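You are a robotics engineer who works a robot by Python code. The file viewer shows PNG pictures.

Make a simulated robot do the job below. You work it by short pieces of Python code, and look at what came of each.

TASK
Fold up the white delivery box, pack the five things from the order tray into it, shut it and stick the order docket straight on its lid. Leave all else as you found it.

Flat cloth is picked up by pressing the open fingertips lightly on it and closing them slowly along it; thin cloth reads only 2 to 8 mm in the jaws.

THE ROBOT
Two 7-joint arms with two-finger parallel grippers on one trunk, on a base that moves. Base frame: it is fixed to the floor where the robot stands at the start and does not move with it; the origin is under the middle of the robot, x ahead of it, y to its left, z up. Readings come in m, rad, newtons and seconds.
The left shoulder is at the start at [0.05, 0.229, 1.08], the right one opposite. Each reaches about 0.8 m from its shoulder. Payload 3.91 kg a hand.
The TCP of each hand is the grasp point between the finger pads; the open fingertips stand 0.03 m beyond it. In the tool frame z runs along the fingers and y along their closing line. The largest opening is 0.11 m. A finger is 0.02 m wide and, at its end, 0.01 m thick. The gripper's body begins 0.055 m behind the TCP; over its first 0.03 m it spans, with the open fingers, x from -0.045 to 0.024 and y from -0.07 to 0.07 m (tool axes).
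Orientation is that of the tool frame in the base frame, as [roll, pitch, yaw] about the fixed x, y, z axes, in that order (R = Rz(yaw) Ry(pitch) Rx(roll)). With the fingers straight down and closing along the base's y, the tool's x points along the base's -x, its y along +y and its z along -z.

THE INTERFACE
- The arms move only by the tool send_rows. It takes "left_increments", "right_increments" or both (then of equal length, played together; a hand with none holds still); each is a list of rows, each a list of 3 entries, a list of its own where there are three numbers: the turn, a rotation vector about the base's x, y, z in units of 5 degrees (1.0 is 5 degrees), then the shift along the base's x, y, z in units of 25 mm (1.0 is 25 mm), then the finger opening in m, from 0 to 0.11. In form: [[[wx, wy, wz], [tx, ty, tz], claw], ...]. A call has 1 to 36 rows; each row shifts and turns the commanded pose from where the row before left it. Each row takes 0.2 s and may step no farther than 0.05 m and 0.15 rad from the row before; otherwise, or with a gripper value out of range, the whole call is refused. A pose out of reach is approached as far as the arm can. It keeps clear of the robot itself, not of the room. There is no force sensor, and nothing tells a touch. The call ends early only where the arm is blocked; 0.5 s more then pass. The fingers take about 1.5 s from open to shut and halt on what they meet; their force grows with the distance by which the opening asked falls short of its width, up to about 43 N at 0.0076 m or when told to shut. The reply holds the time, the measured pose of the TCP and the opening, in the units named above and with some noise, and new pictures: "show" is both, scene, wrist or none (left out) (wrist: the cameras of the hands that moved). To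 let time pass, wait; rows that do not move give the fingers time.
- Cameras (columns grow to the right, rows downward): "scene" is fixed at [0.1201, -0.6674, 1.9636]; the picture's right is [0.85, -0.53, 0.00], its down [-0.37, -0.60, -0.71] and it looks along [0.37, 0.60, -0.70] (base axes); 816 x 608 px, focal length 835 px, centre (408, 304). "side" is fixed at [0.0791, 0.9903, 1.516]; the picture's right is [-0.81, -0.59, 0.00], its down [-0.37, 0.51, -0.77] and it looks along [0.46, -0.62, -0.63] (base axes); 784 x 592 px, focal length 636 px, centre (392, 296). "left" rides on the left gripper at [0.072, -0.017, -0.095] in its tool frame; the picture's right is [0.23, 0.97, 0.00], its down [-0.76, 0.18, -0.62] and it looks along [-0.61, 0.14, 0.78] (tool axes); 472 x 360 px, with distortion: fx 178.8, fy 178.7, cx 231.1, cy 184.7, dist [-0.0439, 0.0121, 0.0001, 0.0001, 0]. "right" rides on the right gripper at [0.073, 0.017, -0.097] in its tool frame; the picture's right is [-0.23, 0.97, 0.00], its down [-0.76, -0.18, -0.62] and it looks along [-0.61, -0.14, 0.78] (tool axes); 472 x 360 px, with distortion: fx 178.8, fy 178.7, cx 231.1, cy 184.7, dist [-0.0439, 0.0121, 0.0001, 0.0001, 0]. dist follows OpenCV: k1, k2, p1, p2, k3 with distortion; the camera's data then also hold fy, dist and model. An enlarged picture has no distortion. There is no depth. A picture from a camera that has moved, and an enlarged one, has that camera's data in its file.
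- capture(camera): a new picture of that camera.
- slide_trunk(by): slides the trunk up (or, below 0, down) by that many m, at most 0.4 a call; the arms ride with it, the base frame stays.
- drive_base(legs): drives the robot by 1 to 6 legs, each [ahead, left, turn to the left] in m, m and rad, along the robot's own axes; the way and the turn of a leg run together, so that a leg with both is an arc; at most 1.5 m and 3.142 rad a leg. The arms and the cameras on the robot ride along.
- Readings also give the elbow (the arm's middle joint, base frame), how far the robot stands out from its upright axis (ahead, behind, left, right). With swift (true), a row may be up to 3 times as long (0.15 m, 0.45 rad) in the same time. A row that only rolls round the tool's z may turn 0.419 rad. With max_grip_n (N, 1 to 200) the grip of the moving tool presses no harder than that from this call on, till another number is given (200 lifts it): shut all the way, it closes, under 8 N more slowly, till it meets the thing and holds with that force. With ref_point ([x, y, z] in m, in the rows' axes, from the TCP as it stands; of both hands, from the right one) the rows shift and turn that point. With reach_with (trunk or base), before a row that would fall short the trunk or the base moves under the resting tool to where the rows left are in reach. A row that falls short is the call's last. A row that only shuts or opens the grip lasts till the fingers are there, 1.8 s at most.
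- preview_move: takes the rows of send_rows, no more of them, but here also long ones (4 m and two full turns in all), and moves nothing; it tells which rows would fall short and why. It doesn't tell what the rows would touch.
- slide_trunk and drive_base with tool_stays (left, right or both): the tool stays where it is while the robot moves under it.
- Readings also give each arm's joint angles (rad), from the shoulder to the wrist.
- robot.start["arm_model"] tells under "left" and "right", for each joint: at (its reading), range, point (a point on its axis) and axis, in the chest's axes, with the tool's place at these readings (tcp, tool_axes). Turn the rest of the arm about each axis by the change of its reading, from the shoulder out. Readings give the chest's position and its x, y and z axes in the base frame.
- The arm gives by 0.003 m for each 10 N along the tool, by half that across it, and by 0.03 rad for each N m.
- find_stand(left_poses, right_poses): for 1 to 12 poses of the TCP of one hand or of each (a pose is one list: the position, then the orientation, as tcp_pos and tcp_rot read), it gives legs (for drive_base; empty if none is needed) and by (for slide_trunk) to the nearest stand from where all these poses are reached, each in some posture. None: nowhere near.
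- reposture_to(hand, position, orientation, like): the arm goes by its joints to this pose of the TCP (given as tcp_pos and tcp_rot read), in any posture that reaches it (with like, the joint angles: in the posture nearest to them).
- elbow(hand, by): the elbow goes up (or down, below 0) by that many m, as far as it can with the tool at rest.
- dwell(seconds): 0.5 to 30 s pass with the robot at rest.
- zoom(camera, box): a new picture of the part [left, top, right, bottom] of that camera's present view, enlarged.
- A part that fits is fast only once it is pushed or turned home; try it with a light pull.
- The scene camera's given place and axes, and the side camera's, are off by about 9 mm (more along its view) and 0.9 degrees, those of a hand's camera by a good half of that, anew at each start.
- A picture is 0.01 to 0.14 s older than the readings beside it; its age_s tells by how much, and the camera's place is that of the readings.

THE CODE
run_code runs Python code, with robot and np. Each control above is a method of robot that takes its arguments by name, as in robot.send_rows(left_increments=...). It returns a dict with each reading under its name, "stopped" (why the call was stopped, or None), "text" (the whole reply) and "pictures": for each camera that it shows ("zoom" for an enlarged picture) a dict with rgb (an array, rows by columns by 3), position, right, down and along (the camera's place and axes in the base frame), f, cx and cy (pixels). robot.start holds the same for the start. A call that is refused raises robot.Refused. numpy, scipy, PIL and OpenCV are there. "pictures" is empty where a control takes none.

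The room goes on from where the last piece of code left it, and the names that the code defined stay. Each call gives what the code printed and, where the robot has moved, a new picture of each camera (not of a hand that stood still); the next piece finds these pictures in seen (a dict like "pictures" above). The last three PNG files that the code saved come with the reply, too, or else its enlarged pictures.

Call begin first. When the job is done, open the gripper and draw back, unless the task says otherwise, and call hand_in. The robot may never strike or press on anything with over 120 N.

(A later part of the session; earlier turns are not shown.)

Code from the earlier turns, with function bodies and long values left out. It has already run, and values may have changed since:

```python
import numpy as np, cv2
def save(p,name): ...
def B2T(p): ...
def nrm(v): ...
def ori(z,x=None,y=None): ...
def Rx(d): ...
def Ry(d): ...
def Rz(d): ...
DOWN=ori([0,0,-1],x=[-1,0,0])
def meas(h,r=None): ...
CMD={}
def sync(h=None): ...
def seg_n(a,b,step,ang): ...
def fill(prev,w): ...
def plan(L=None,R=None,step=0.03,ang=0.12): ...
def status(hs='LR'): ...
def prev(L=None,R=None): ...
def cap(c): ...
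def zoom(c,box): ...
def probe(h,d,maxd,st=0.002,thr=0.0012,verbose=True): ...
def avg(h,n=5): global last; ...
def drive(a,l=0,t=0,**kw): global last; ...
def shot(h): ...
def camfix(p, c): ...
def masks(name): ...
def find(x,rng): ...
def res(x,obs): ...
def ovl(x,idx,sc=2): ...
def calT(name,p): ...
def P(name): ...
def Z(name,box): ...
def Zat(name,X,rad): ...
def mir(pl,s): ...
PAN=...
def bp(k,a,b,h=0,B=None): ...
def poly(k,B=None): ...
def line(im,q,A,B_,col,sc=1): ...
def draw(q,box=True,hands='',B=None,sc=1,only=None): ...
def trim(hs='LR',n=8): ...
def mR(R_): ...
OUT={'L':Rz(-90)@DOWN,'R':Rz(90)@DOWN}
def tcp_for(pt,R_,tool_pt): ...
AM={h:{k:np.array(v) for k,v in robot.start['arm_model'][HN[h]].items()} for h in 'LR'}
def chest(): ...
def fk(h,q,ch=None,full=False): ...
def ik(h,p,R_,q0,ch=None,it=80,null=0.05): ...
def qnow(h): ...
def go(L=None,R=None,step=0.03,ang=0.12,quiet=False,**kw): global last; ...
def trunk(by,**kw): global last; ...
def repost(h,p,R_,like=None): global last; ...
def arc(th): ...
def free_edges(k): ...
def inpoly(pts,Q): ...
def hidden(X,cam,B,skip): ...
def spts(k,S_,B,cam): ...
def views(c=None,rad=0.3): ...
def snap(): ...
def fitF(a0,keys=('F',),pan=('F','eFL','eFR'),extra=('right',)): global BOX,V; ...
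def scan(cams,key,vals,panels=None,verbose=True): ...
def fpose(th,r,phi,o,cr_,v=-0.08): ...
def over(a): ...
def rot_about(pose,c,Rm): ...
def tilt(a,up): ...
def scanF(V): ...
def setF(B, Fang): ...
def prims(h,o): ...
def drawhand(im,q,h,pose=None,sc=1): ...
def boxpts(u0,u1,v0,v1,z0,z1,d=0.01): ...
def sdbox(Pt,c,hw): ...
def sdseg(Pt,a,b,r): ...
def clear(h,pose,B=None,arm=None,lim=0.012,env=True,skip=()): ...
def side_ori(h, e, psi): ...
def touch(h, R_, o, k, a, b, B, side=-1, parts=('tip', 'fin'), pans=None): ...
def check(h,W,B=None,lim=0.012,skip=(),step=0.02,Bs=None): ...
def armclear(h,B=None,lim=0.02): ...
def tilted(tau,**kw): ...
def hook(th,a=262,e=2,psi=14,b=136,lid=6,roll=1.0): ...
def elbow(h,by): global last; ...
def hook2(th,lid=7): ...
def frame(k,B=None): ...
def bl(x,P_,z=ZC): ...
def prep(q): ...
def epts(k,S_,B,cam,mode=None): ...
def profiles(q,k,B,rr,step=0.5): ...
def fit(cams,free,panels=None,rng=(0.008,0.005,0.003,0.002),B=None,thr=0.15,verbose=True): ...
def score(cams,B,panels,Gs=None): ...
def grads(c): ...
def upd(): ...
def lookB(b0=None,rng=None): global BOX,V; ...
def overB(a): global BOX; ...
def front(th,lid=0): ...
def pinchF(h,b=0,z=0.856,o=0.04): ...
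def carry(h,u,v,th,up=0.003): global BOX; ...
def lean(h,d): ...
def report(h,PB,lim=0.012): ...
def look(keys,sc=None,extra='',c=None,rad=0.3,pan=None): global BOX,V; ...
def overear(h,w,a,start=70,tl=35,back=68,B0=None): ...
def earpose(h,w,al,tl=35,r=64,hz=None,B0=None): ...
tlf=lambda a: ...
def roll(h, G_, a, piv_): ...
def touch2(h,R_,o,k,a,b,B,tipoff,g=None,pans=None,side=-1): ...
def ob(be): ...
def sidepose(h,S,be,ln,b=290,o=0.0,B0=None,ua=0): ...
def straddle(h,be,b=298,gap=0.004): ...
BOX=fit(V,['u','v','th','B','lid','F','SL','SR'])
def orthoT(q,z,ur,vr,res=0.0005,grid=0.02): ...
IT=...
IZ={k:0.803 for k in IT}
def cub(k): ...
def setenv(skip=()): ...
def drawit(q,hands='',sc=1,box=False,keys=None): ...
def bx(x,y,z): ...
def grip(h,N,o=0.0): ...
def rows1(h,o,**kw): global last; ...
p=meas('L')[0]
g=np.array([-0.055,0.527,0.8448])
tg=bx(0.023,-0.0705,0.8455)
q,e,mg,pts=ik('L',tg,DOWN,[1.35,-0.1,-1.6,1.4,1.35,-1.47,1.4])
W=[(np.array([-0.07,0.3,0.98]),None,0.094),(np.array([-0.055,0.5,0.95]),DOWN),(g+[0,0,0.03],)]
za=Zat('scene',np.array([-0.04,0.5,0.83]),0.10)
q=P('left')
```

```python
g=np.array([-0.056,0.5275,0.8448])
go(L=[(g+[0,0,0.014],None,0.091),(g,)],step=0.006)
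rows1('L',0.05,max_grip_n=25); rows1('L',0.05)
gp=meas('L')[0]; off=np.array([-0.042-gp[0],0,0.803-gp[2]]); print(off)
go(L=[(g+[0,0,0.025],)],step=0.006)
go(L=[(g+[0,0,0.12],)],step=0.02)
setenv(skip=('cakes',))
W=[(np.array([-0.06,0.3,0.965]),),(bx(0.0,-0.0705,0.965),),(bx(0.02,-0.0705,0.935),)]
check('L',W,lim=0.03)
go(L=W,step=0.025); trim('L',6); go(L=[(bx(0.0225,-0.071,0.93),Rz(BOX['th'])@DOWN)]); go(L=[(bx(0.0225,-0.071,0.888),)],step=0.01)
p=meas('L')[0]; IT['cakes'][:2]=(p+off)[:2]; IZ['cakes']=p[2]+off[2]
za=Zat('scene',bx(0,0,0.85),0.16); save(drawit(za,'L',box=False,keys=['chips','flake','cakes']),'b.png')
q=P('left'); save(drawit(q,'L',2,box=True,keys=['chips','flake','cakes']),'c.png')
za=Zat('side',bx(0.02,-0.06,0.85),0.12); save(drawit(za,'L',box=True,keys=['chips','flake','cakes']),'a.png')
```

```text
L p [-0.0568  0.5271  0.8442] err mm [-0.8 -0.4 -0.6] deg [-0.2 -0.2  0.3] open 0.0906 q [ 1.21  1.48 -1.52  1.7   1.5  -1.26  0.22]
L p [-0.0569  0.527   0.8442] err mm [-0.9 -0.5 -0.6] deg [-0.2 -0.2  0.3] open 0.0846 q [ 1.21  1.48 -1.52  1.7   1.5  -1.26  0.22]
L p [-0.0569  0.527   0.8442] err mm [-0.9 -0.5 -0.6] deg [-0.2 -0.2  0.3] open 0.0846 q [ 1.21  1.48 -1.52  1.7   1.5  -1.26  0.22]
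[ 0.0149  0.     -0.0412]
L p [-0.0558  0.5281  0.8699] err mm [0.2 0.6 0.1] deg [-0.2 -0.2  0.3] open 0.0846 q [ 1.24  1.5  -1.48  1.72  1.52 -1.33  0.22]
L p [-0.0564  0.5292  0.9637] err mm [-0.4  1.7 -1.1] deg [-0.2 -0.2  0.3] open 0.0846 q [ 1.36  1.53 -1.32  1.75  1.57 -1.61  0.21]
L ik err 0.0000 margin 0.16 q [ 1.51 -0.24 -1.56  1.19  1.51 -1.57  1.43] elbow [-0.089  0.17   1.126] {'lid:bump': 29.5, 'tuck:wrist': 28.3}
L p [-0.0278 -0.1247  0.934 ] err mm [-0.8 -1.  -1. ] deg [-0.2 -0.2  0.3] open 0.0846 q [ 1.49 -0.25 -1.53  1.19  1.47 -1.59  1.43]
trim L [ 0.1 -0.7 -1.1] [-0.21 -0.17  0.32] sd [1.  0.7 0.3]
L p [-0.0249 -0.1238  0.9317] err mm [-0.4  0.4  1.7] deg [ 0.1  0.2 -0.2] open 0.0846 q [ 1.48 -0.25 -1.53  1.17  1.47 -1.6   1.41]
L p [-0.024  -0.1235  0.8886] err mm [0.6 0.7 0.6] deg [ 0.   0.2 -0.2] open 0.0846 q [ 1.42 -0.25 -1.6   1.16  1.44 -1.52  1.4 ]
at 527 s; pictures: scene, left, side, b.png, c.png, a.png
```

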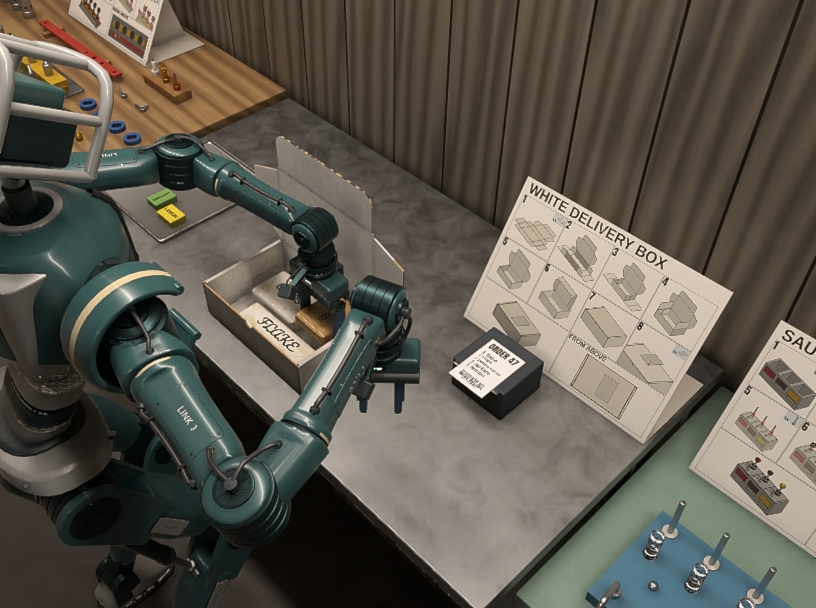

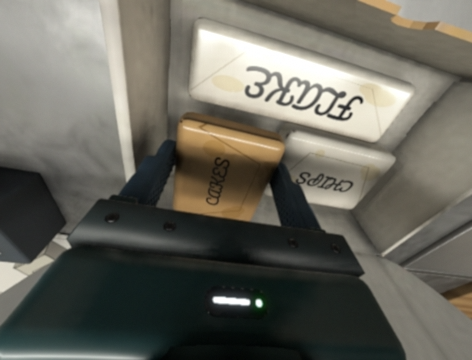

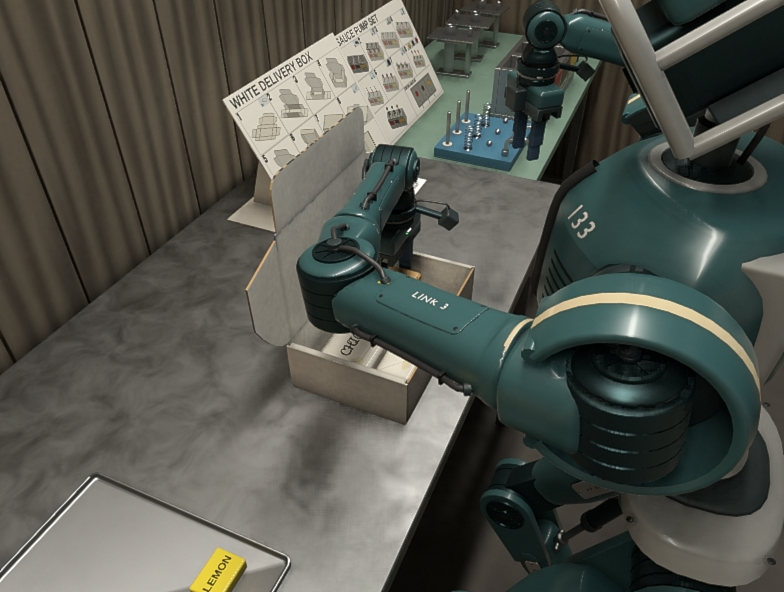

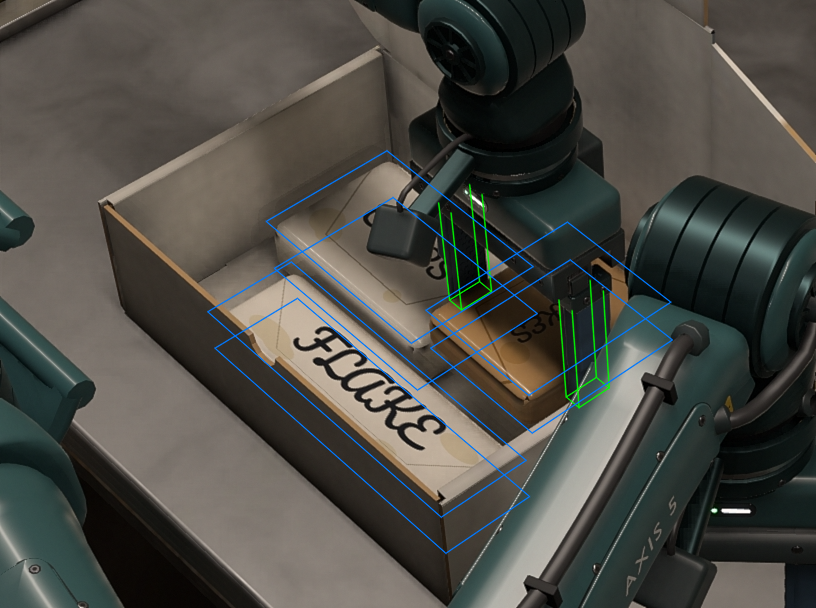

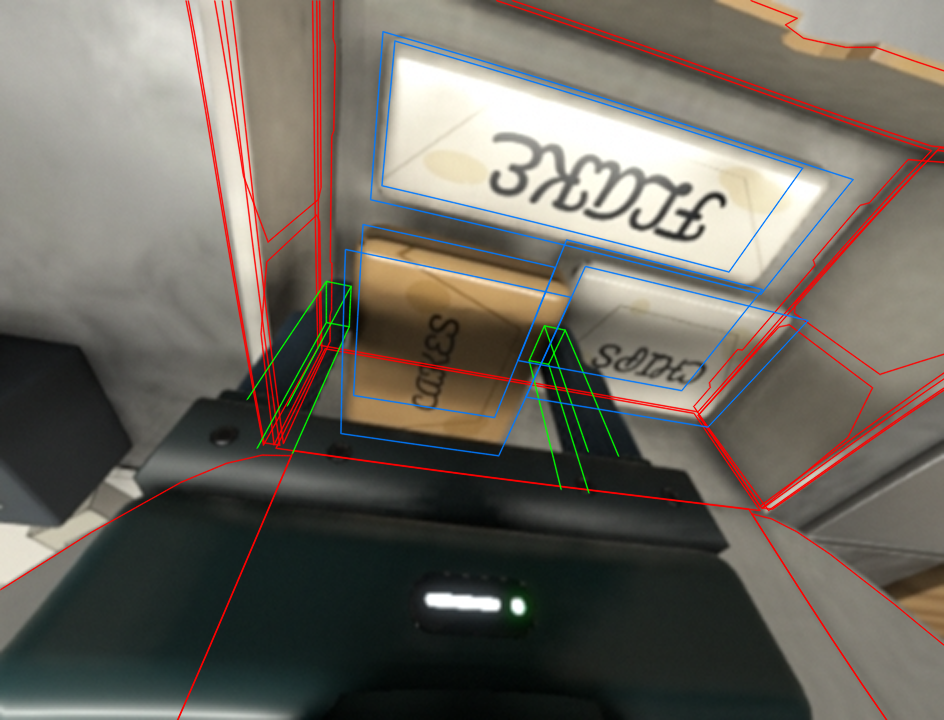

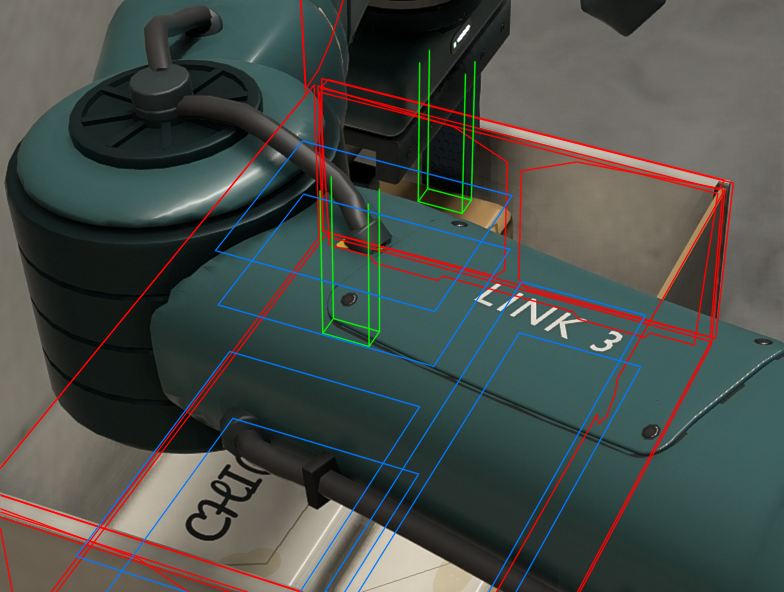

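```python
print(clear('L',(bx(0.022,-0.0712,0.8455),DOWN,0.0895)))
go(L=[(bx(0.0218,-0.0715,0.862),)],step=0.005)
go(L=[(bx(0.0218,-0.0715,0.845),)],step=0.004)
p=meas('L')[0]; IT['cakes'][:2]=(p+off)[:2]; IZ['cakes']=0.8035
go(L=[(CMD['L'][0],None,0.0893)]); go(L=[(CMD['L'][0],)])
go(L=[(bx(0.0218,-0.071,0.875),)],step=0.006)
go(L=[(bx(0.015,-0.066,0.93),),(bx(-0.02,0.0,0.98),)],step=0.02)
setenv()
q=P('left'); save(orthoT(q,0.828,(-0.15,0.06),(-0.2,0.10),res=0.0004),'c.png')
g=np.array([-0.0335,0.388,0.838])
W=[(np.array([-0.06,0.3,0.97]),None,0.064),(g+[0,0,0.08],DOWN),(g+[0,0,0.03],)]
check('L',W,lim=0.03); print(clear('L',(g,DOWN,0.064)))
go(L=W,max_grip_n=200); trim('L',4); go(L=[(g+[0,0,0.028],DOWN,0.064)])
q=P('left'); save(orthoT(q,0.822,(-0.08,0.04),(0.33,0.49),res=0.0003,grid=0.01),'b.png')
za=Zat('scene',np.array([-0.03,0.41,0.83]),0.08); save(drawit(za,'L'),'a.png')
```

```text
{'eBR:fin': 8.7, 'eBR:mnt': 9.1, 'SR:mnt': 11.8, 'spR:fin': 5.0, 'spR:mnt': 3.3, 'IR:tip': 9.0, 'IR:fin': 3.8, 'IR:mnt': 2.8, 'chips:tip': 3.3, 'chips:fin': 6.0}
L p [-0.0266 -0.1258  0.8627] err mm [-1.4 -1.1  0.7] deg [ 0.   0.2 -0.2] open 0.0846 q [ 1.37 -0.26 -1.63  1.13  1.41 -1.48  1.39]
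L p [-0.0268 -0.1242  0.8438] err mm [-1.5  0.6 -1.2] deg [ 0.1  0.1 -0.2] open 0.0846 q [ 1.34 -0.27 -1.65  1.1   1.38 -1.46  1.38]
L p [-0.0258 -0.1234  0.8456] err mm [-0.6  1.3  0.6] deg [ 0.   0.2 -0.2] open 0.0890 q [ 1.34 -0.27 -1.65  1.1   1.39 -1.46  1.38]
L p [-0.0258 -0.1234  0.8456] err mm [-0.6  1.3  0.6] deg [ 0.   0.2 -0.2] open 0.0890 q [ 1.34 -0.27 -1.65  1.1   1.39 -1.46  1.38]
L p [-0.0249 -0.1224  0.8771] err mm [0.3 1.9 2.1] deg [ 0.   0.2 -0.2] open 0.0890 q [ 1.39 -0.25 -1.6   1.15  1.41 -1.51  1.4 ]
L p [-0.0644 -0.0514  0.98  ] err mm [2.5 1.7 0. ] deg [ 0.   0.1 -0.2] open 0.0890 q [ 1.54  0.   -1.46  1.62  1.55 -1.69  1.6 ]
L ik err 0.0000 margin 0.33 q [ 1.35  1.26 -1.59  1.92  1.43 -1.38  0.67] elbow [-0.277  0.554  1.119] {'tray:tip': 27.3, 'tartare:tip': 15.1, 'lemon:tip': 15.8}
{'tray:tip': 11.0, 'tartare:tip': 2.0, 'lemon:tip': 5.0, 'table:tip': 8.0}
L p [-0.0359  0.3898  0.8698] err mm [-2.4  1.8  1.8] deg [-0.1  0.3 -0.5] open 0.0637 q [ 1.3   1.27 -1.52  1.92  1.43 -1.4   0.65]
trim L [-1.1  1.6  1.3] [-0.09  0.23 -0.48] sd [0.5 0.8 0.5]
L p [-0.0344  0.3876  0.8655] err mm [-0.9 -0.4 -0.5] deg [-0.1  0.2  0.1] open 0.0637 q [ 1.29  1.26 -1.52  1.92  1.42 -1.4   0.66]
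at 541 s; pictures: scene, left, side, c.png, b.png, a.png
```

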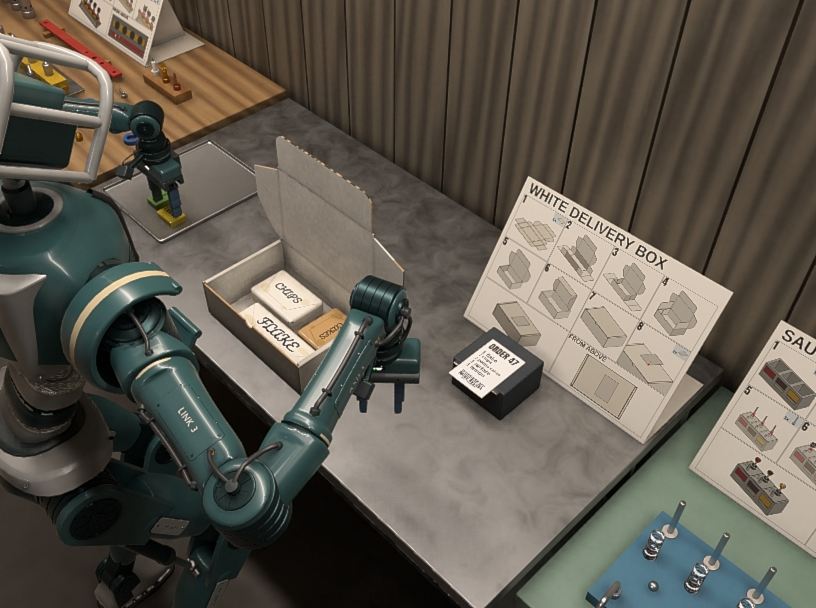

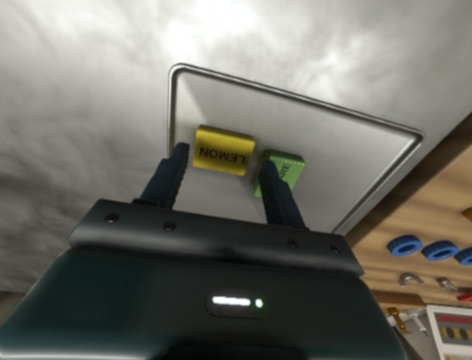

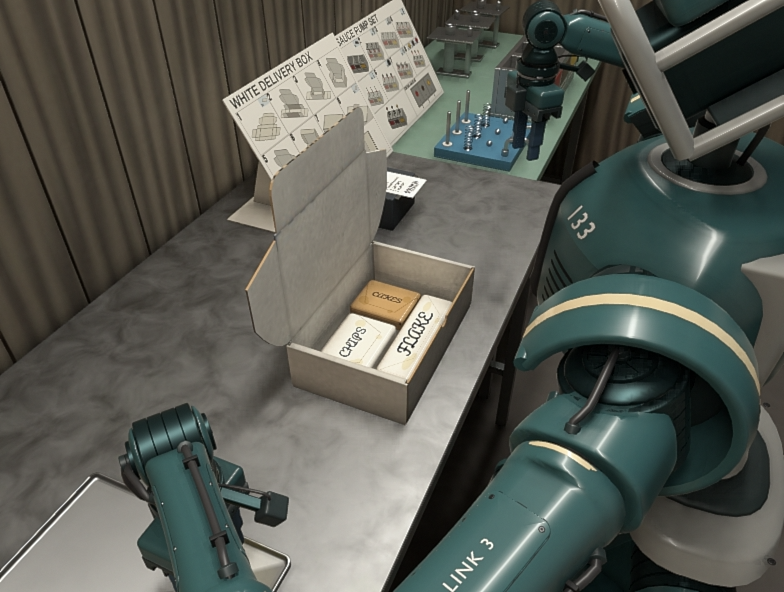

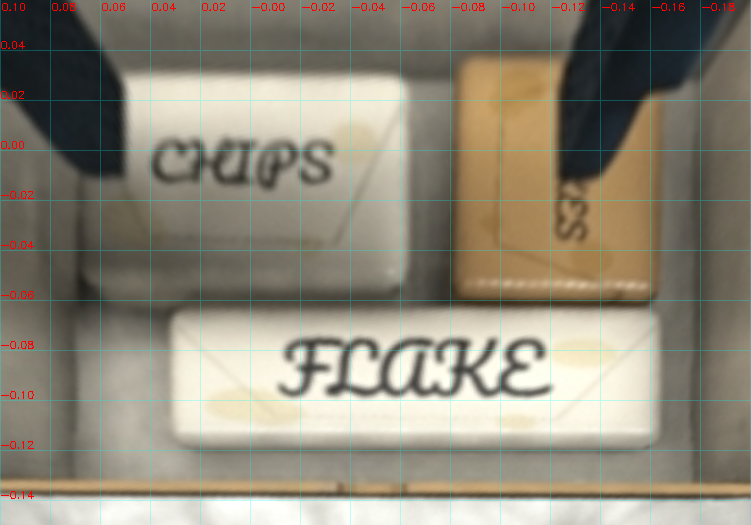

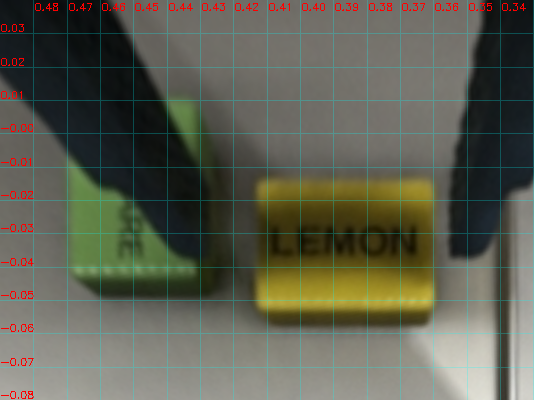

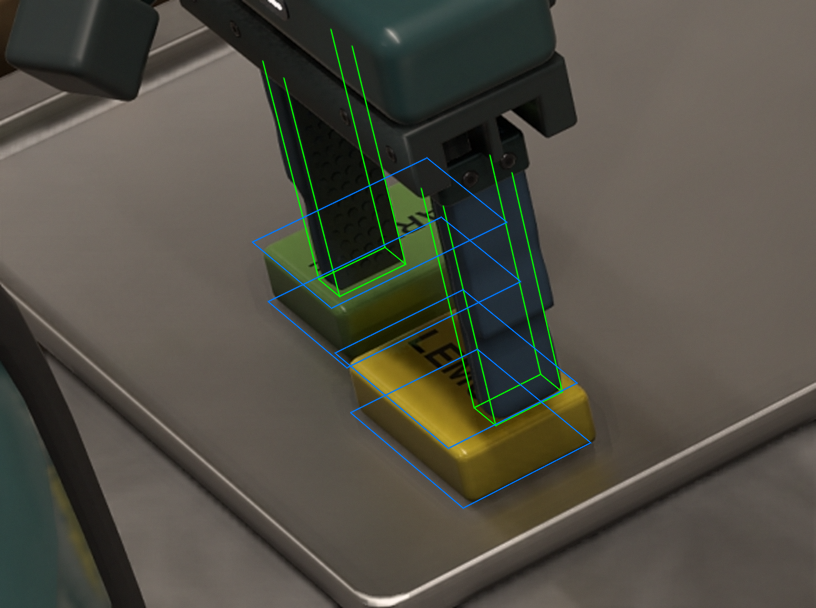

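```python
g=np.array([-0.033,0.3862,0.839])
go(L=[(g+[0,0,0.014],None,0.062),(g,)],step=0.006)
rows1('L',0.03,max_grip_n=12); rows1('L',0.03)
gp=meas('L')[0]; dz=gp[2]-0.803
go(L=[(g+[0,0,0.03],)],step=0.008)
setenv(skip=('lemon',))
tg=np.array([-0.088,-0.012,0.8318+dz])
W=[(np.array([-0.05,0.37,0.96]),),(np.array([-0.088,-0.012,0.96]),),(tg+[0,0,0.02],)]
check('L',W,lim=0.02); print(clear('L',(tg,DOWN,0.064)))
go(L=W,step=0.025); trim('L',4); go(L=[(tg+[0,0,0.012],DOWN)])
p=meas('L')[0]; IT['lemon'][:2]=p[:2]; IZ['lemon']=p[2]-dz
za=Zat('scene',tg+[0,0,-0.02],0.08); save(drawit(za,'L',keys=['flake','lemon']),'a.png')
q=P('left'); save(drawit(q,'L',2,box=False,keys=['chips','flake','lemon']),'c.png')
```

```text
L p [-0.0322  0.3853  0.8385] err mm [ 0.8 -0.9 -0.5] deg [0. 0. 0.] open 0.0620 q [ 1.24  1.24 -1.55  1.9   1.37 -1.34  0.68]
L p [-0.0321  0.3852  0.8385] err mm [ 0.9 -1.  -0.5] deg [0. 0. 0.] open 0.0545 q [ 1.24  1.24 -1.55  1.9   1.37 -1.34  0.68]
L p [-0.0321  0.3852  0.8385] err mm [ 0.9 -1.  -0.5] deg [0. 0. 0.] open 0.0545 q [ 1.24  1.24 -1.55  1.9   1.37 -1.34  0.68]
L p [-0.0335  0.3855  0.8684] err mm [-0.5 -0.7 -0.6] deg [ 0.  -0.1  0. ] open 0.0545 q [ 1.29  1.26 -1.5   1.93  1.41 -1.41  0.67]
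L ik err 0.0000 margin 0.35 q [ 1.43  0.14 -1.63  1.8   1.41 -1.52  1.67] elbow [-0.078  0.288  1.095] {}
{'flake:tip': 5.8}
L p [-0.0883 -0.0126  0.8861] err mm [-0.3 -0.6 -1.2] deg [0. 0. 0.] open 0.0545 q [ 1.39  0.14 -1.61  1.8   1.38 -1.56  1.66]
trim L [ 0.9 -0.2  0.1] [0.03 0.   0.03] sd [0.3 0.3 0.4]
L p [-0.0882 -0.0118  0.8789] err mm [-0.2  0.2 -0.4] deg [0.1 0.  0. ] open 0.0545 q [ 1.38  0.14 -1.62  1.79  1.37 -1.55  1.66]
at 553 s; pictures: scene, left, side, a.png, c.png
```

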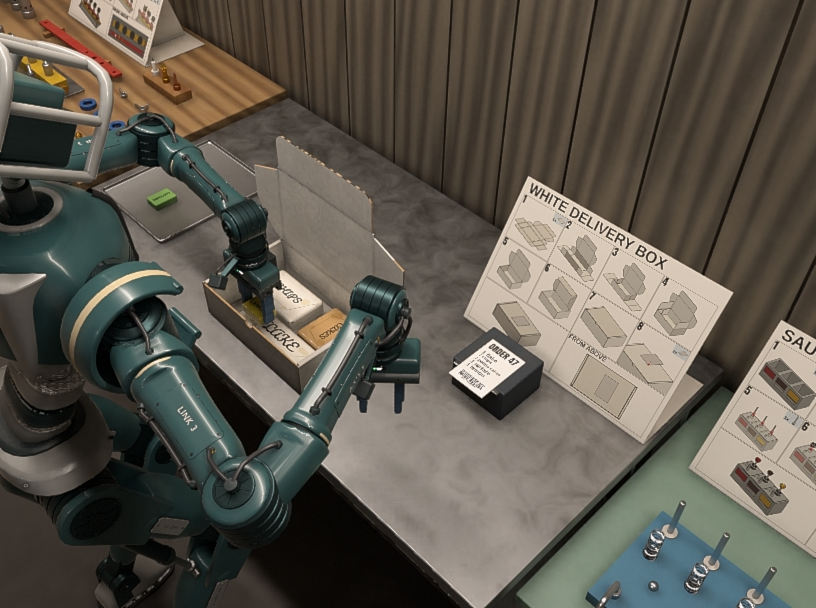

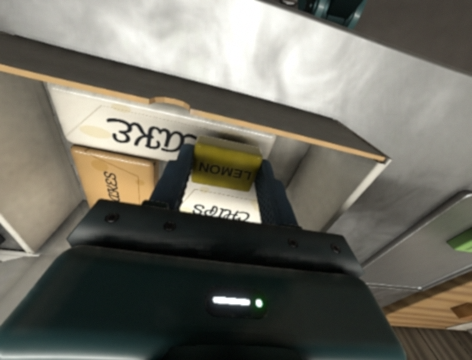

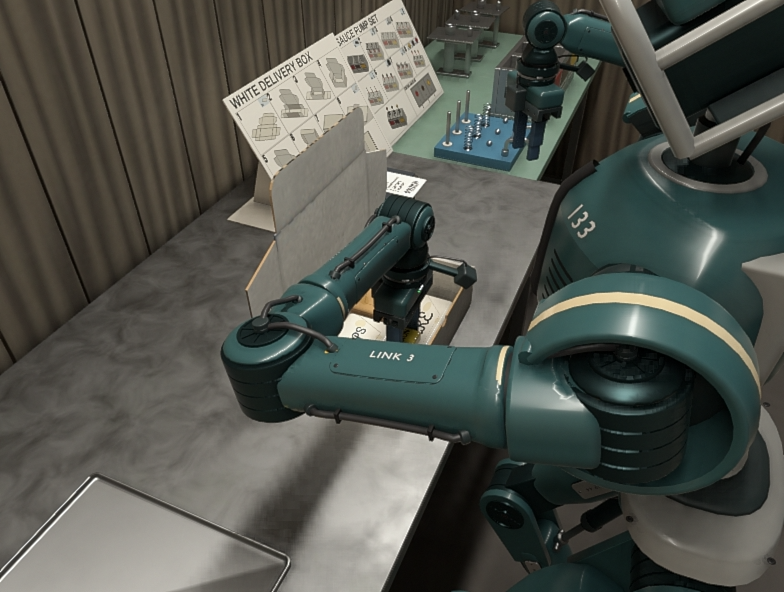

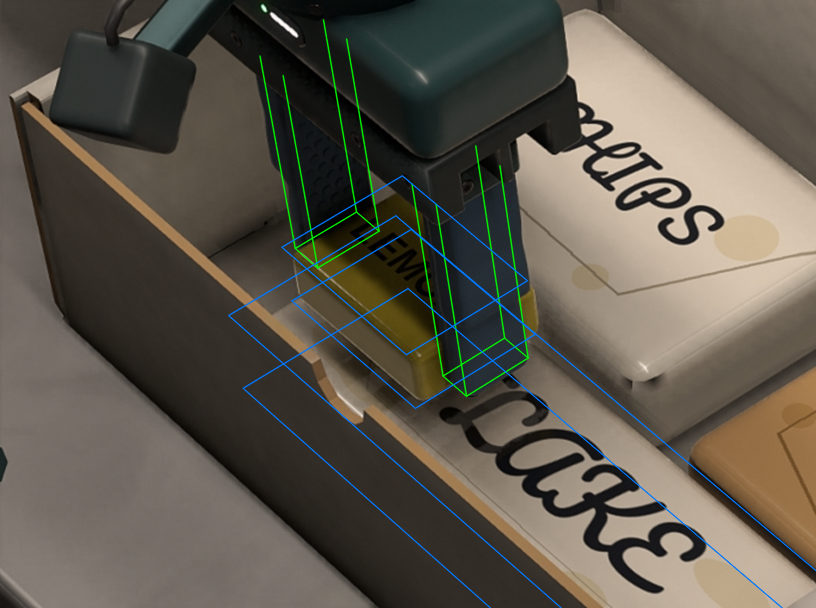

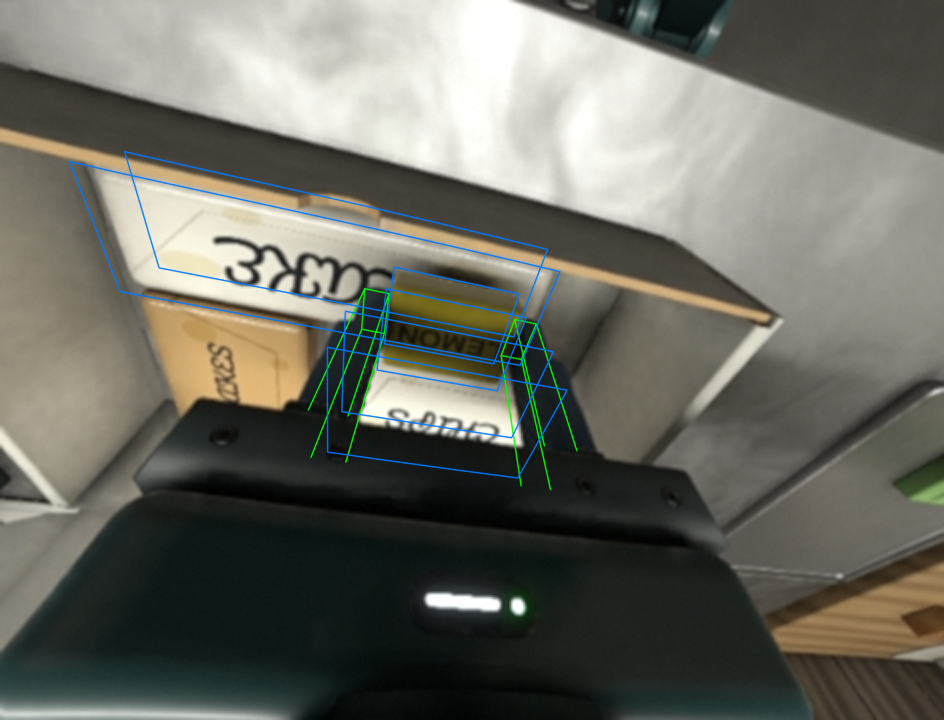

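```python
tg=np.array([-0.0875,-0.014,0.8312+dz])
go(L=[(tg,)],step=0.004)
IT['lemon'][:2]=meas('L')[0][:2]; IZ['lemon']=0.831
go(L=[(tg,None,0.064)]); go(L=[(tg,)])
go(L=[(tg+[0,0,0.03],)],step=0.01)
go(L=[(tg+[0.01,0,0.10],)],step=0.025)
setenv()
g=np.array([-0.016,0.4510,0.839])
W=[(np.array([-0.06,0.3,0.97]),None,0.056),(g+[0,0,0.08],DOWN),(g+[0,0,0.03],)]
go(L=W,max_grip_n=200); trim('L',4); go(L=[(g+[0,0,0.028],DOWN,0.056)])
q=P('left'); save(orthoT(q,0.822,(-0.08,0.04),(0.37,0.53),res=0.0003,grid=0.01),'b.png')
za=Zat('side',bx(0,0,0.84),0.13); save(za['rgb'],'a.png')
```

```text
L p [-0.0876 -0.0132  0.865 ] err mm [-0.1  0.8 -1.7] deg [0. 0. 0.] open 0.0545 q [ 1.35  0.13 -1.64  1.78  1.34 -1.52  1.66]
L p [-0.0876 -0.0133  0.865 ] err mm [-0.1  0.7 -1.7] deg [0. 0. 0.] open 0.0644 q [ 1.35  0.13 -1.64  1.78  1.34 -1.52  1.66]
L p [-0.0877 -0.0133  0.865 ] err mm [-0.2  0.7 -1.7] deg [0. 0. 0.] open 0.0644 q [ 1.35  0.13 -1.64  1.78  1.34 -1.52  1.66]
L p [-0.0879 -0.0147  0.8962] err mm [-0.4 -0.7 -0.5] deg [0. 0. 0.] open 0.0644 q [ 1.4   0.13 -1.58  1.8   1.4  -1.58  1.67]
L p [-0.0784 -0.0142  0.9666] err mm [-0.9 -0.2 -0.1] deg [0. 0. 0.] open 0.0644 q [ 1.5   0.12 -1.46  1.78  1.53 -1.69  1.65]
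L p [-0.019   0.4508  0.87  ] err mm [-3.  -0.2  1. ] deg [ 0.3 -0.1  0.1] open 0.0561 q [ 1.31  1.32 -1.52  1.76  1.46 -1.39  0.45]
trim L [-1.1  0.1  0.6] [ 0.21 -0.06  0.09] sd [0.7 0.2 1. ]
L p [-0.0152  0.4511  0.8672] err mm [0.8 0.1 0.2] deg [ 0.2 -0.1  0.1] open 0.0561 q [ 1.3   1.31 -1.51  1.75  1.46 -1.38  0.44]
at 565 s; pictures: scene, left, side, b.png, a.png
```

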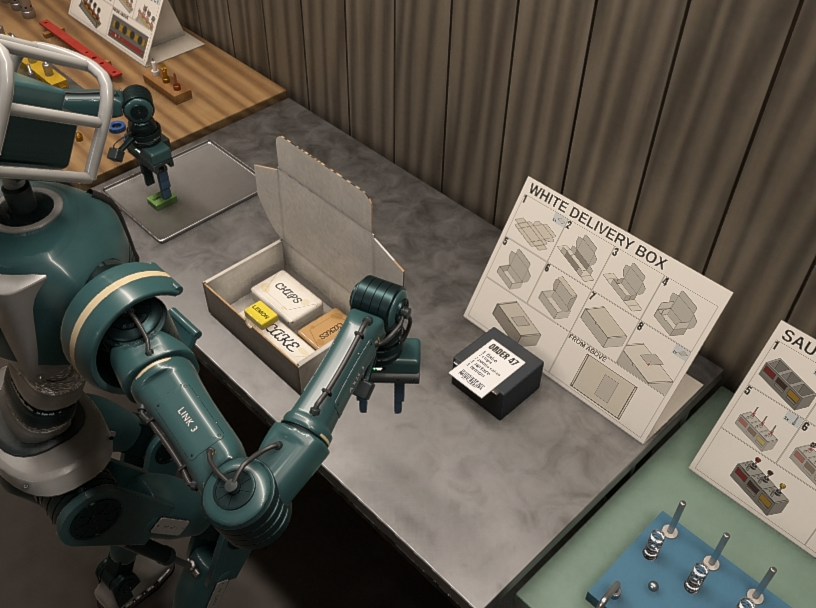

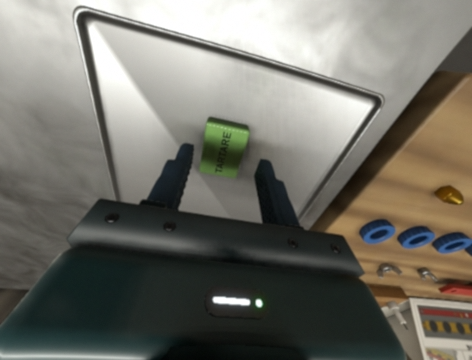

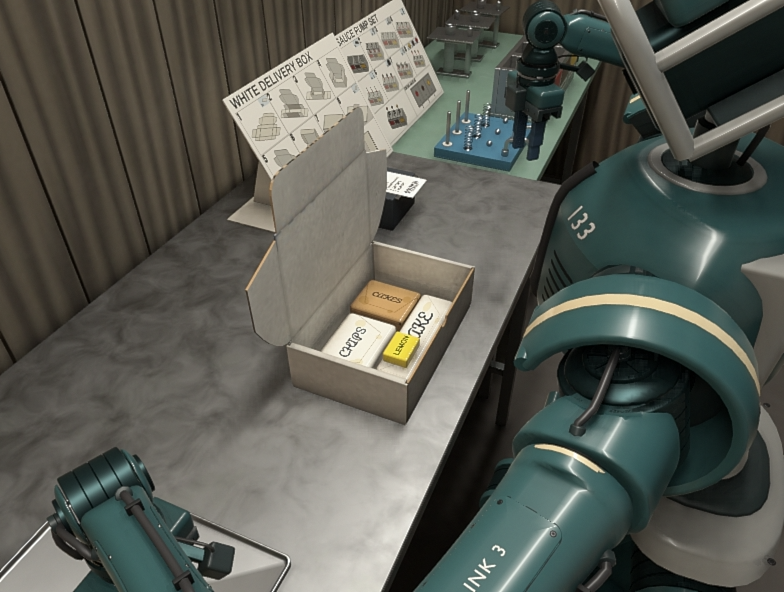

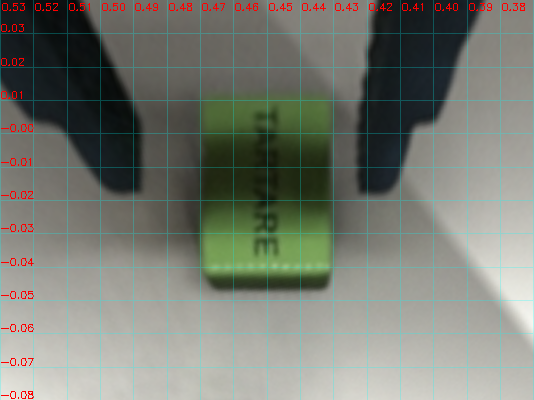

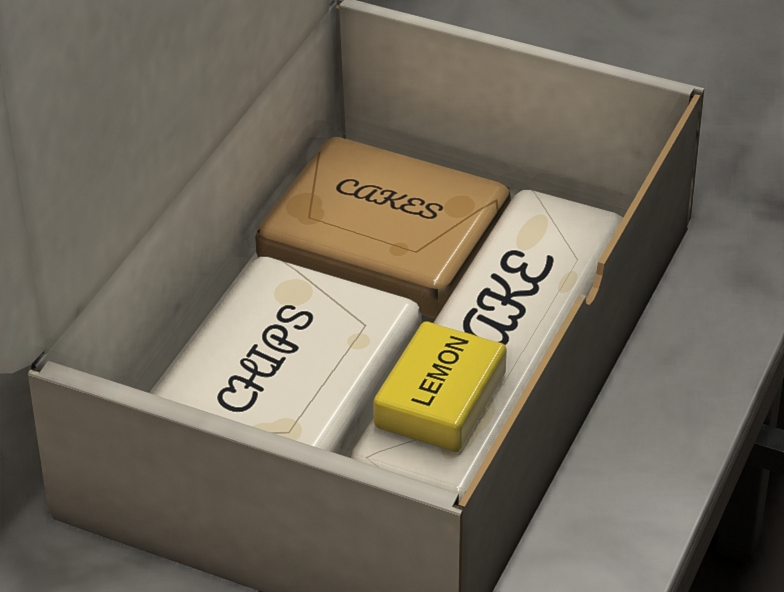

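```python
g=np.array([-0.0155,0.4503,0.839])
go(L=[(g+[0,0,0.014],None,0.05),(g,)],step=0.006)
rows1('L',0.02,max_grip_n=12); rows1('L',0.02)
gp=meas('L')[0]; dz=gp[2]-0.803
go(L=[(g+[0,0,0.03],)],step=0.008)
setenv(skip=('tartare',))
tg=np.array([-0.019,-0.115,0.8316+dz])
W=[(np.array([-0.05,0.40,0.96]),),(np.array([-0.055,0.1,0.96]),),(np.array([-0.035,-0.115,0.96]),),(tg+[0,0,0.02],)]
check('L',W,lim=0.02); print(clear('L',(tg,DOWN,0.05)))
go(L=W,step=0.025); trim('L',4); go(L=[(tg+[0,0,0.012],DOWN)])
go(L=[(tg,)],step=0.004)
IT['tartare'][:2]=meas('L')[0][:2]; IZ['tartare']=0.831
go(L=[(tg,None,0.05)]); go(L=[(tg,)])
go(L=[(tg+[0,0,0.03],)],step=0.01)
go(L=[(tg+[-0.03,0.03,0.11],),(np.array([-0.10,0.30,1.0]),)],step=0.025,max_grip_n=200)
setenv()
za=Zat('side',bx(0,0,0.84),0.13); save(za['rgb'],'a.png')
zc=Z('scene',[455,170,745,450]); save(zc['rgb'],'b.png')
```

```text
L p [-0.0144  0.4507  0.838 ] err mm [ 1.1  0.4 -1. ] deg [-0.   0.2 -0. ] open 0.0497 q [ 1.24  1.28 -1.53  1.71  1.44 -1.32  0.44]
L p [-0.0144  0.4507  0.8379] err mm [ 1.1  0.4 -1.1] deg [-0.1  0.2 -0. ] open 0.0394 q [ 1.24  1.28 -1.53  1.71  1.44 -1.32  0.44]
L p [-0.0144  0.4507  0.8379] err mm [ 1.1  0.4 -1.1] deg [-0.1  0.2 -0. ] open 0.0394 q [ 1.24  1.28 -1.53  1.71  1.44 -1.32  0.44]
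L p [-0.0158  0.4491  0.8669] err mm [-0.3 -1.2 -2.1] deg [-0.1  0.1 -0. ] open 0.0394 q [ 1.28  1.31 -1.49  1.75  1.47 -1.4   0.44]
L ik err 0.0000 margin 0.18 q [ 1.44 -0.22 -1.62  1.18  1.46 -1.5   1.4 ] elbow [-0.088  0.177  1.1  ] {'lid:bump': 19.9, 'tuck:wrist': 19.4}
{'cakes:tip': 5.0}
L p [-0.0185 -0.1148  0.8849] err mm [ 0.5  0.2 -1.6] deg [-0.3 -0.   0. ] open 0.0394 q [ 1.38 -0.22 -1.57  1.17  1.39 -1.54  1.39]
trim L [-0.2 -0.3 -1.4] [-0.32 -0.09  0.09] sd [0.5 0.7 0.5]
L p [-0.0182 -0.1154  0.8787] err mm [ 0.8 -0.4  0.2] deg [0.1 0.3 0. ] open 0.0394 q [ 1.37 -0.23 -1.57  1.15  1.38 -1.54  1.38]
L p [-0.0186 -0.1165  0.8657] err mm [ 0.4 -1.5 -0.8] deg [0.1 0.3 0.1] open 0.0394 q [ 1.37 -0.23 -1.61  1.14  1.4  -1.5   1.38]
L p [-0.0187 -0.1166  0.8662] err mm [ 0.3 -1.6 -0.3] deg [0.4 0.1 0.1] open 0.0506 q [ 1.37 -0.24 -1.61  1.14  1.4  -1.5   1.38]
L p [-0.0189 -0.1168  0.8661] err mm [ 0.1 -1.8 -0.4] deg [0.3 0.1 0. ] open 0.0506 q [ 1.37 -0.24 -1.61  1.14  1.4  -1.5   1.38]
L p [-0.0178 -0.114   0.8972] err mm [1.2 1.  0.7] deg [0.3 0.1 0. ] open 0.0506 q [ 1.42 -0.23 -1.57  1.17  1.42 -1.56  1.4 ]
L p [-0.1002  0.2981  1.0002] err mm [-0.2 -1.9  0.2] deg [ 0.1  0.1 -0.1] open 0.0506 q [ 1.43  1.21 -1.24  2.28  1.66 -1.76  1.07]
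at 585 s; pictures: scene, left, side, a.png, b.png
```

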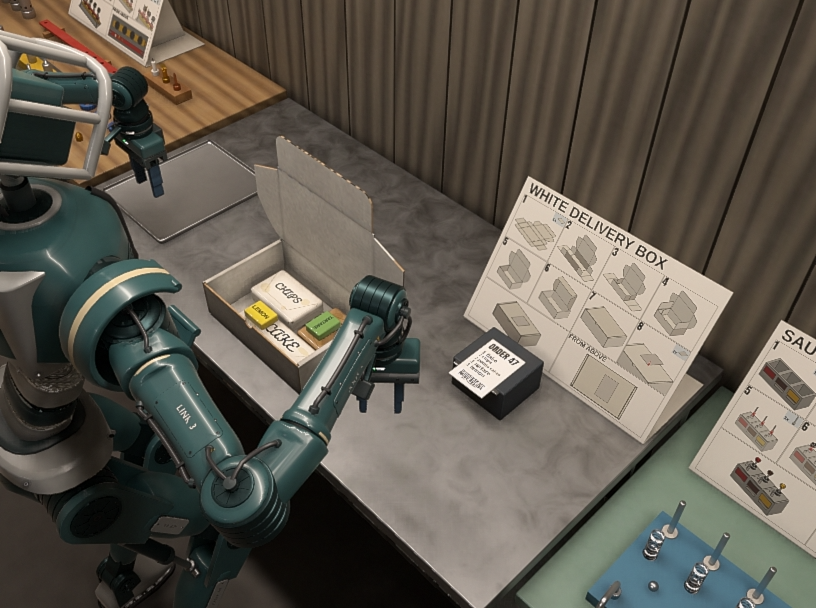

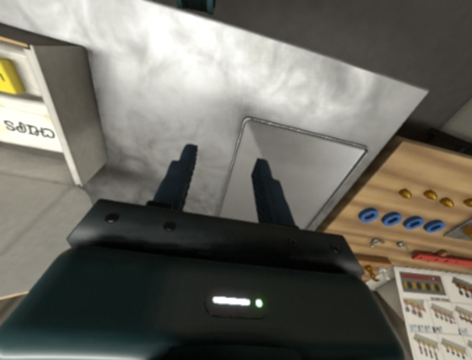

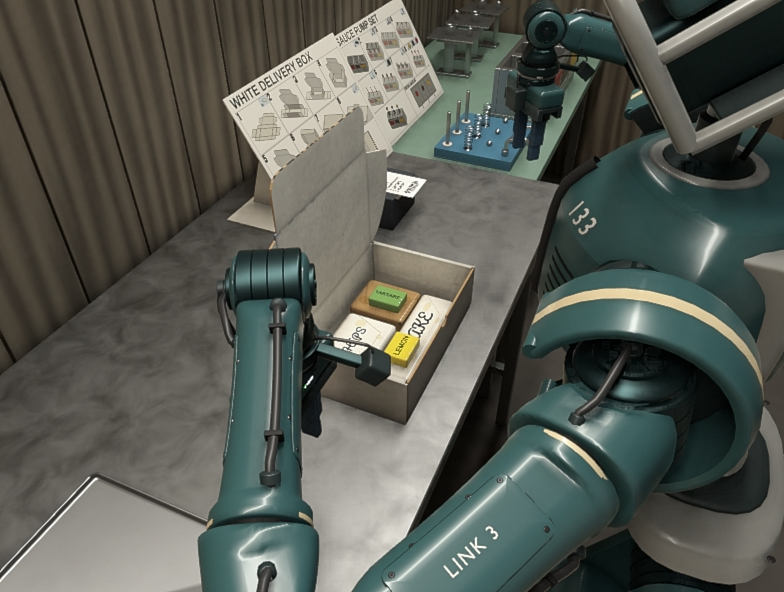

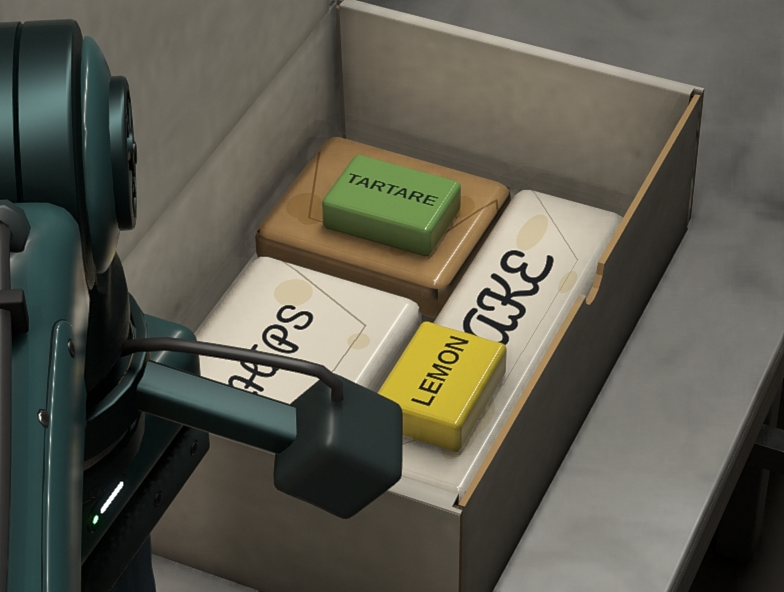

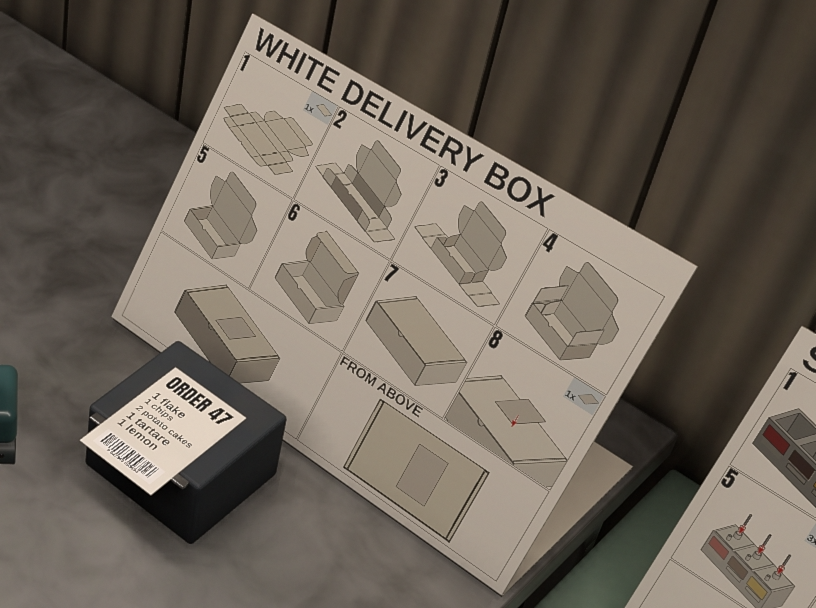

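```python
print(AM['L']['range'], AM['R']['range'])
for k in ('wL','tuck','lid'): print(k,PAN[k])
def ppose(k,a,b,deg,B,camsign=1,o=0.0):
    # pinch panel k at (a,b); the hand comes from the direction cos(deg)*a-axis + sin(deg)*b-axis
    c=bp(k,a,b,B=B); ea=(bp(k,a+10,b,B=B)-c)/0.01; eb=(bp(k,a,b+10,B=B)-c)/0.01; d=np.radians(deg)
    z=-(np.cos(d)*ea+np.sin(d)*eb); x=camsign*(np.sin(d)*ea-np.cos(d)*eb)
    return (c,np.c_[x,np.cross(z,x),z],o)
def BB(**kw): B=dict(BOX); B.update(kw); return B
def pathik(h,PB,ch,q0,skip=(),lim=0.01):
    q=np.array(q0); mg=9; em=0; worst={}; out=[]
    for i,(ps,B) in enumerate(PB):
        q,e,m,pts=ik(h,ps[0],ps[1],q,ch,it=80 if i==0 else 25,null=0.05); mg=min(mg,m); em=max(em,e)
        for k,v in clear(h,ps,B,pts,lim,skip=skip).items(): worst[k]=min(worst.get(k,99),v)
        out.append((q.copy(),pts.copy()))
    return em,mg,worst,out
c0,Rc=chest(); Rc=np.eye(3)
def wingpath(h,deg=55,lid1=42,tk=68):
    s=1 if h=='L' else -1; PB=[]
    for w in np.linspace(0,97,8): B=BB(wL=w,wR=w,tuck=tk); PB.append((ppose('w'+h,316,s*188,s*deg,B,s),B))
    for l in np.linspace(0,lid1,5)[1:]: B=BB(wL=97,wR=97,tuck=tk,lid=l); PB.append((ppose('w'+h,316,s*188,s*deg,B,s),B))
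    return PB
for bu,cz in ((-0.50,1.14),(-0.55,1.14),(-0.55,1.08),(-0.60,1.10),(-0.6,1.2)):
    ch=(np.array([bu,-0.053,cz]),Rc)
    for h in 'LR':
        em,mg,worst,out=pathik(h,wingpath(h),ch,[1.5,1.2,-1.5,1.7,1.5,-1,-1] if h=='L' else [1.5,1.2,-1.5,1.7,1.5,-1,-1],skip=('w'+h,))
        print(bu,cz,h,'e %.4f mg %.2f'%(em,mg),worst)
        for i in (0,7,11): print('    ',np.round(out[i][0],2),'elbow',np.round(out[i][1][3],3),'wrist',np.round(out[i][1][5],3))
```

```text
[[-1.1519  2.9671]
 [-0.4014  2.5656]
 [-2.5656  2.5656]
 [ 0.0349  2.5133]
 [-2.8623  2.8623]
 [-2.0071  2.0071]
 [-3.002   3.002 ]] [[-1.1519  2.9671]
 [-0.4014  2.5656]
 [-2.5656  2.5656]
 [ 0.0349  2.5133]
 [-2.8623  2.8623]
 [-2.0071  2.0071]
 [-3.002   3.002 ]]
wL ('lid', (0, 132.2), (1, 0, 0), [(177, 132.2), (179, 145), (186, 158), (198, 171), (222, 189), (252.5, 207), (321.5, 207), (348, 132.2)])
tuck ('lid', (353, 0), (0, -1, 0), [(353, -128), (353, 128), (408, 128), (423, 121), (430, 106), (430, -106), (423, -121), (408, -128)])
lid ('B', (174, 0), (0, -1, 0), [(174, -132.2), (174, 132.2), (353, 132.2), (353, -132.2)])
-0.5 1.14 L e 0.3508 mg 0.00 {}
     [ 0.96  0.46 -0.29  1.25  1.59 -1.8  -3.  ] elbow [-0.21   0.31   0.995] wrist [0.055 0.289 1.135]
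     [ 1.2   0.61 -1.17  2.18  0.45 -1.79 -1.81] elbow [-0.2    0.337  1.051] wrist [-0.156  0.054  1.141]
     [ 0.77  0.67 -1.65  2.27 -0.95 -1.73 -1.48] elbow [-0.273  0.354  0.957] wrist [-0.277  0.054  0.934]
-0.5 1.14 R e 0.3500 mg 0.00 {}
     [ 0.95  0.47 -0.28  1.26  1.59 -1.8  -3.  ] elbow [-0.212 -0.417  0.993] wrist [ 0.053 -0.397  1.134]
     [ 1.19  0.61 -1.17  2.18  0.45 -1.79 -1.81] elbow [-0.201 -0.444  1.05 ] wrist [-0.157 -0.161  1.141]
     [ 0.76  0.67 -1.64  2.27 -0.95 -1.73 -1.48] elbow [-0.275 -0.46   0.955] wrist [-0.278 -0.16   0.934]
-0.55 1.14 L e 0.4024 mg 0.00 {}
     [ 1.15  0.41 -0.43  0.91  1.59 -1.76 -3.  ] elbow [-0.23   0.293  1.039] wrist [0.055 0.289 1.135]
     [ 1.27  0.59 -1.23  1.99  0.49 -1.64 -1.85] elbow [-0.242  0.332  1.068] wrist [-0.156  0.054  1.141]
     [ 0.92  0.66 -1.67  2.14 -0.8  -1.67 -1.38] elbow [-0.297  0.35   0.983] wrist [-0.277  0.054  0.934]
-0.55 1.14 R e 0.4009 mg 0.00 {}
     [ 1.14  0.42 -0.42  0.92  1.59 -1.76 -3.  ] elbow [-0.232 -0.4    1.037] wrist [ 0.053 -0.397  1.134]
     [ 1.27  0.59 -1.22  2.    0.48 -1.64 -1.84] elbow [-0.242 -0.439  1.067] wrist [-0.157 -0.161  1.141]
     [ 0.91  0.66 -1.67  2.14 -0.81 -1.67 -1.38] elbow [-0.297 -0.456  0.981] wrist [-0.278 -0.16   0.934]
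-0.55 1.08 L e 0.3777 mg 0.00 {}
     [ 1.27  0.4  -0.41  0.88  1.59 -1.83 -3.  ] elbow [-0.219  0.29   1.011] wrist [0.055 0.289 1.135]
     [ 1.43  0.58 -1.2   1.97  0.64 -1.7  -1.87] elbow [-0.232  0.33   1.048] wrist [-0.156  0.054  1.141]
     [ 1.09  0.67 -1.67  2.27 -0.64 -1.74 -1.45] elbow [-0.275  0.354  0.961] wrist [-0.277  0.054  0.934]
-0.55 1.08 R e 0.3759 mg 0.00 {}
     [ 1.26  0.4  -0.4   0.89  1.59 -1.82 -3.  ] elbow [-0.22  -0.397  1.008] wrist [ 0.053 -0.397  1.134]
     [ 1.42  0.58 -1.2   1.98  0.63 -1.7  -1.87] elbow [-0.232 -0.436  1.047] wrist [-0.157 -0.161  1.141]
     [ 1.09  0.67 -1.67  2.27 -0.65 -1.74 -1.46] elbow [-0.275 -0.46   0.959] wrist [-0.278 -0.16   0.934]
-0.6 1.1 L e 0.4875 mg 0.00 {}
     [ 1.54  0.26 -0.71  0.24  1.71 -1.75 -3.  ] elbow [-0.247  0.244  1.105] wrist [0.049 0.289 1.134]
     [ 1.43  0.54 -1.26  1.78  0.61 -1.54 -1.92] elbow [-0.276  0.319  1.067] wrist [-0.156  0.054  1.141]
     [ 1.1   0.65 -1.66  2.09 -0.61 -1.6  -1.37] elbow [-0.32   0.348  0.982] wrist [-0.277  0.054  0.934]
-0.6 1.1 R e 0.4844 mg 0.00 {}
     [ 1.53  0.27 -0.69  0.26  1.69 -1.75 -3.  ] elbow [-0.247 -0.353  1.102] wrist [ 0.048 -0.396  1.133]
     [ 1.43  0.54 -1.26  1.79  0.6  -1.55 -1.92] elbow [-0.277 -0.426  1.066] wrist [-0.157 -0.161  1.141]
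     [ 1.1   0.65 -1.65  2.09 -0.61 -1.6  -1.37] elbow [-0.32  -0.454  0.981] wrist [-0.278 -0.16   0.934]
-0.6 1.2 L e 0.5317 mg 0.00 {}
     [ 1.38  0.26 -0.72  0.22  1.72 -1.66 -3.  ] elbow [-0.249  0.242  1.157] wrist [0.047 0.288 1.134]
     [ 1.19  0.54 -1.27  1.77  0.38 -1.44 -1.87] elbow [-0.292  0.319  1.102] wrist [-0.156  0.054  1.141]
     [ 0.82  0.59 -1.6   1.85 -0.87 -1.48 -1.24] elbow [-0.354  0.333  1.017] wrist [-0.277  0.054  0.934]
-0.6 1.2 R e 0.5299 mg 0.00 {}
     [ 1.37  0.26 -0.71  0.23  1.71 -1.66 -3.  ] elbow [-0.25  -0.35   1.156] wrist [ 0.046 -0.396  1.133]
     [ 1.18  0.54 -1.27  1.78  0.37 -1.44 -1.87] elbow [-0.293 -0.425  1.1  ] wrist [-0.157 -0.161  1.141]
     [ 0.82  0.59 -1.59  1.85 -0.87 -1.48 -1.25] elbow [-0.355 -0.439  1.016] wrist [-0.278 -0.16   0.934]
at 585 s; pictures: none, as the robot has not moved
```

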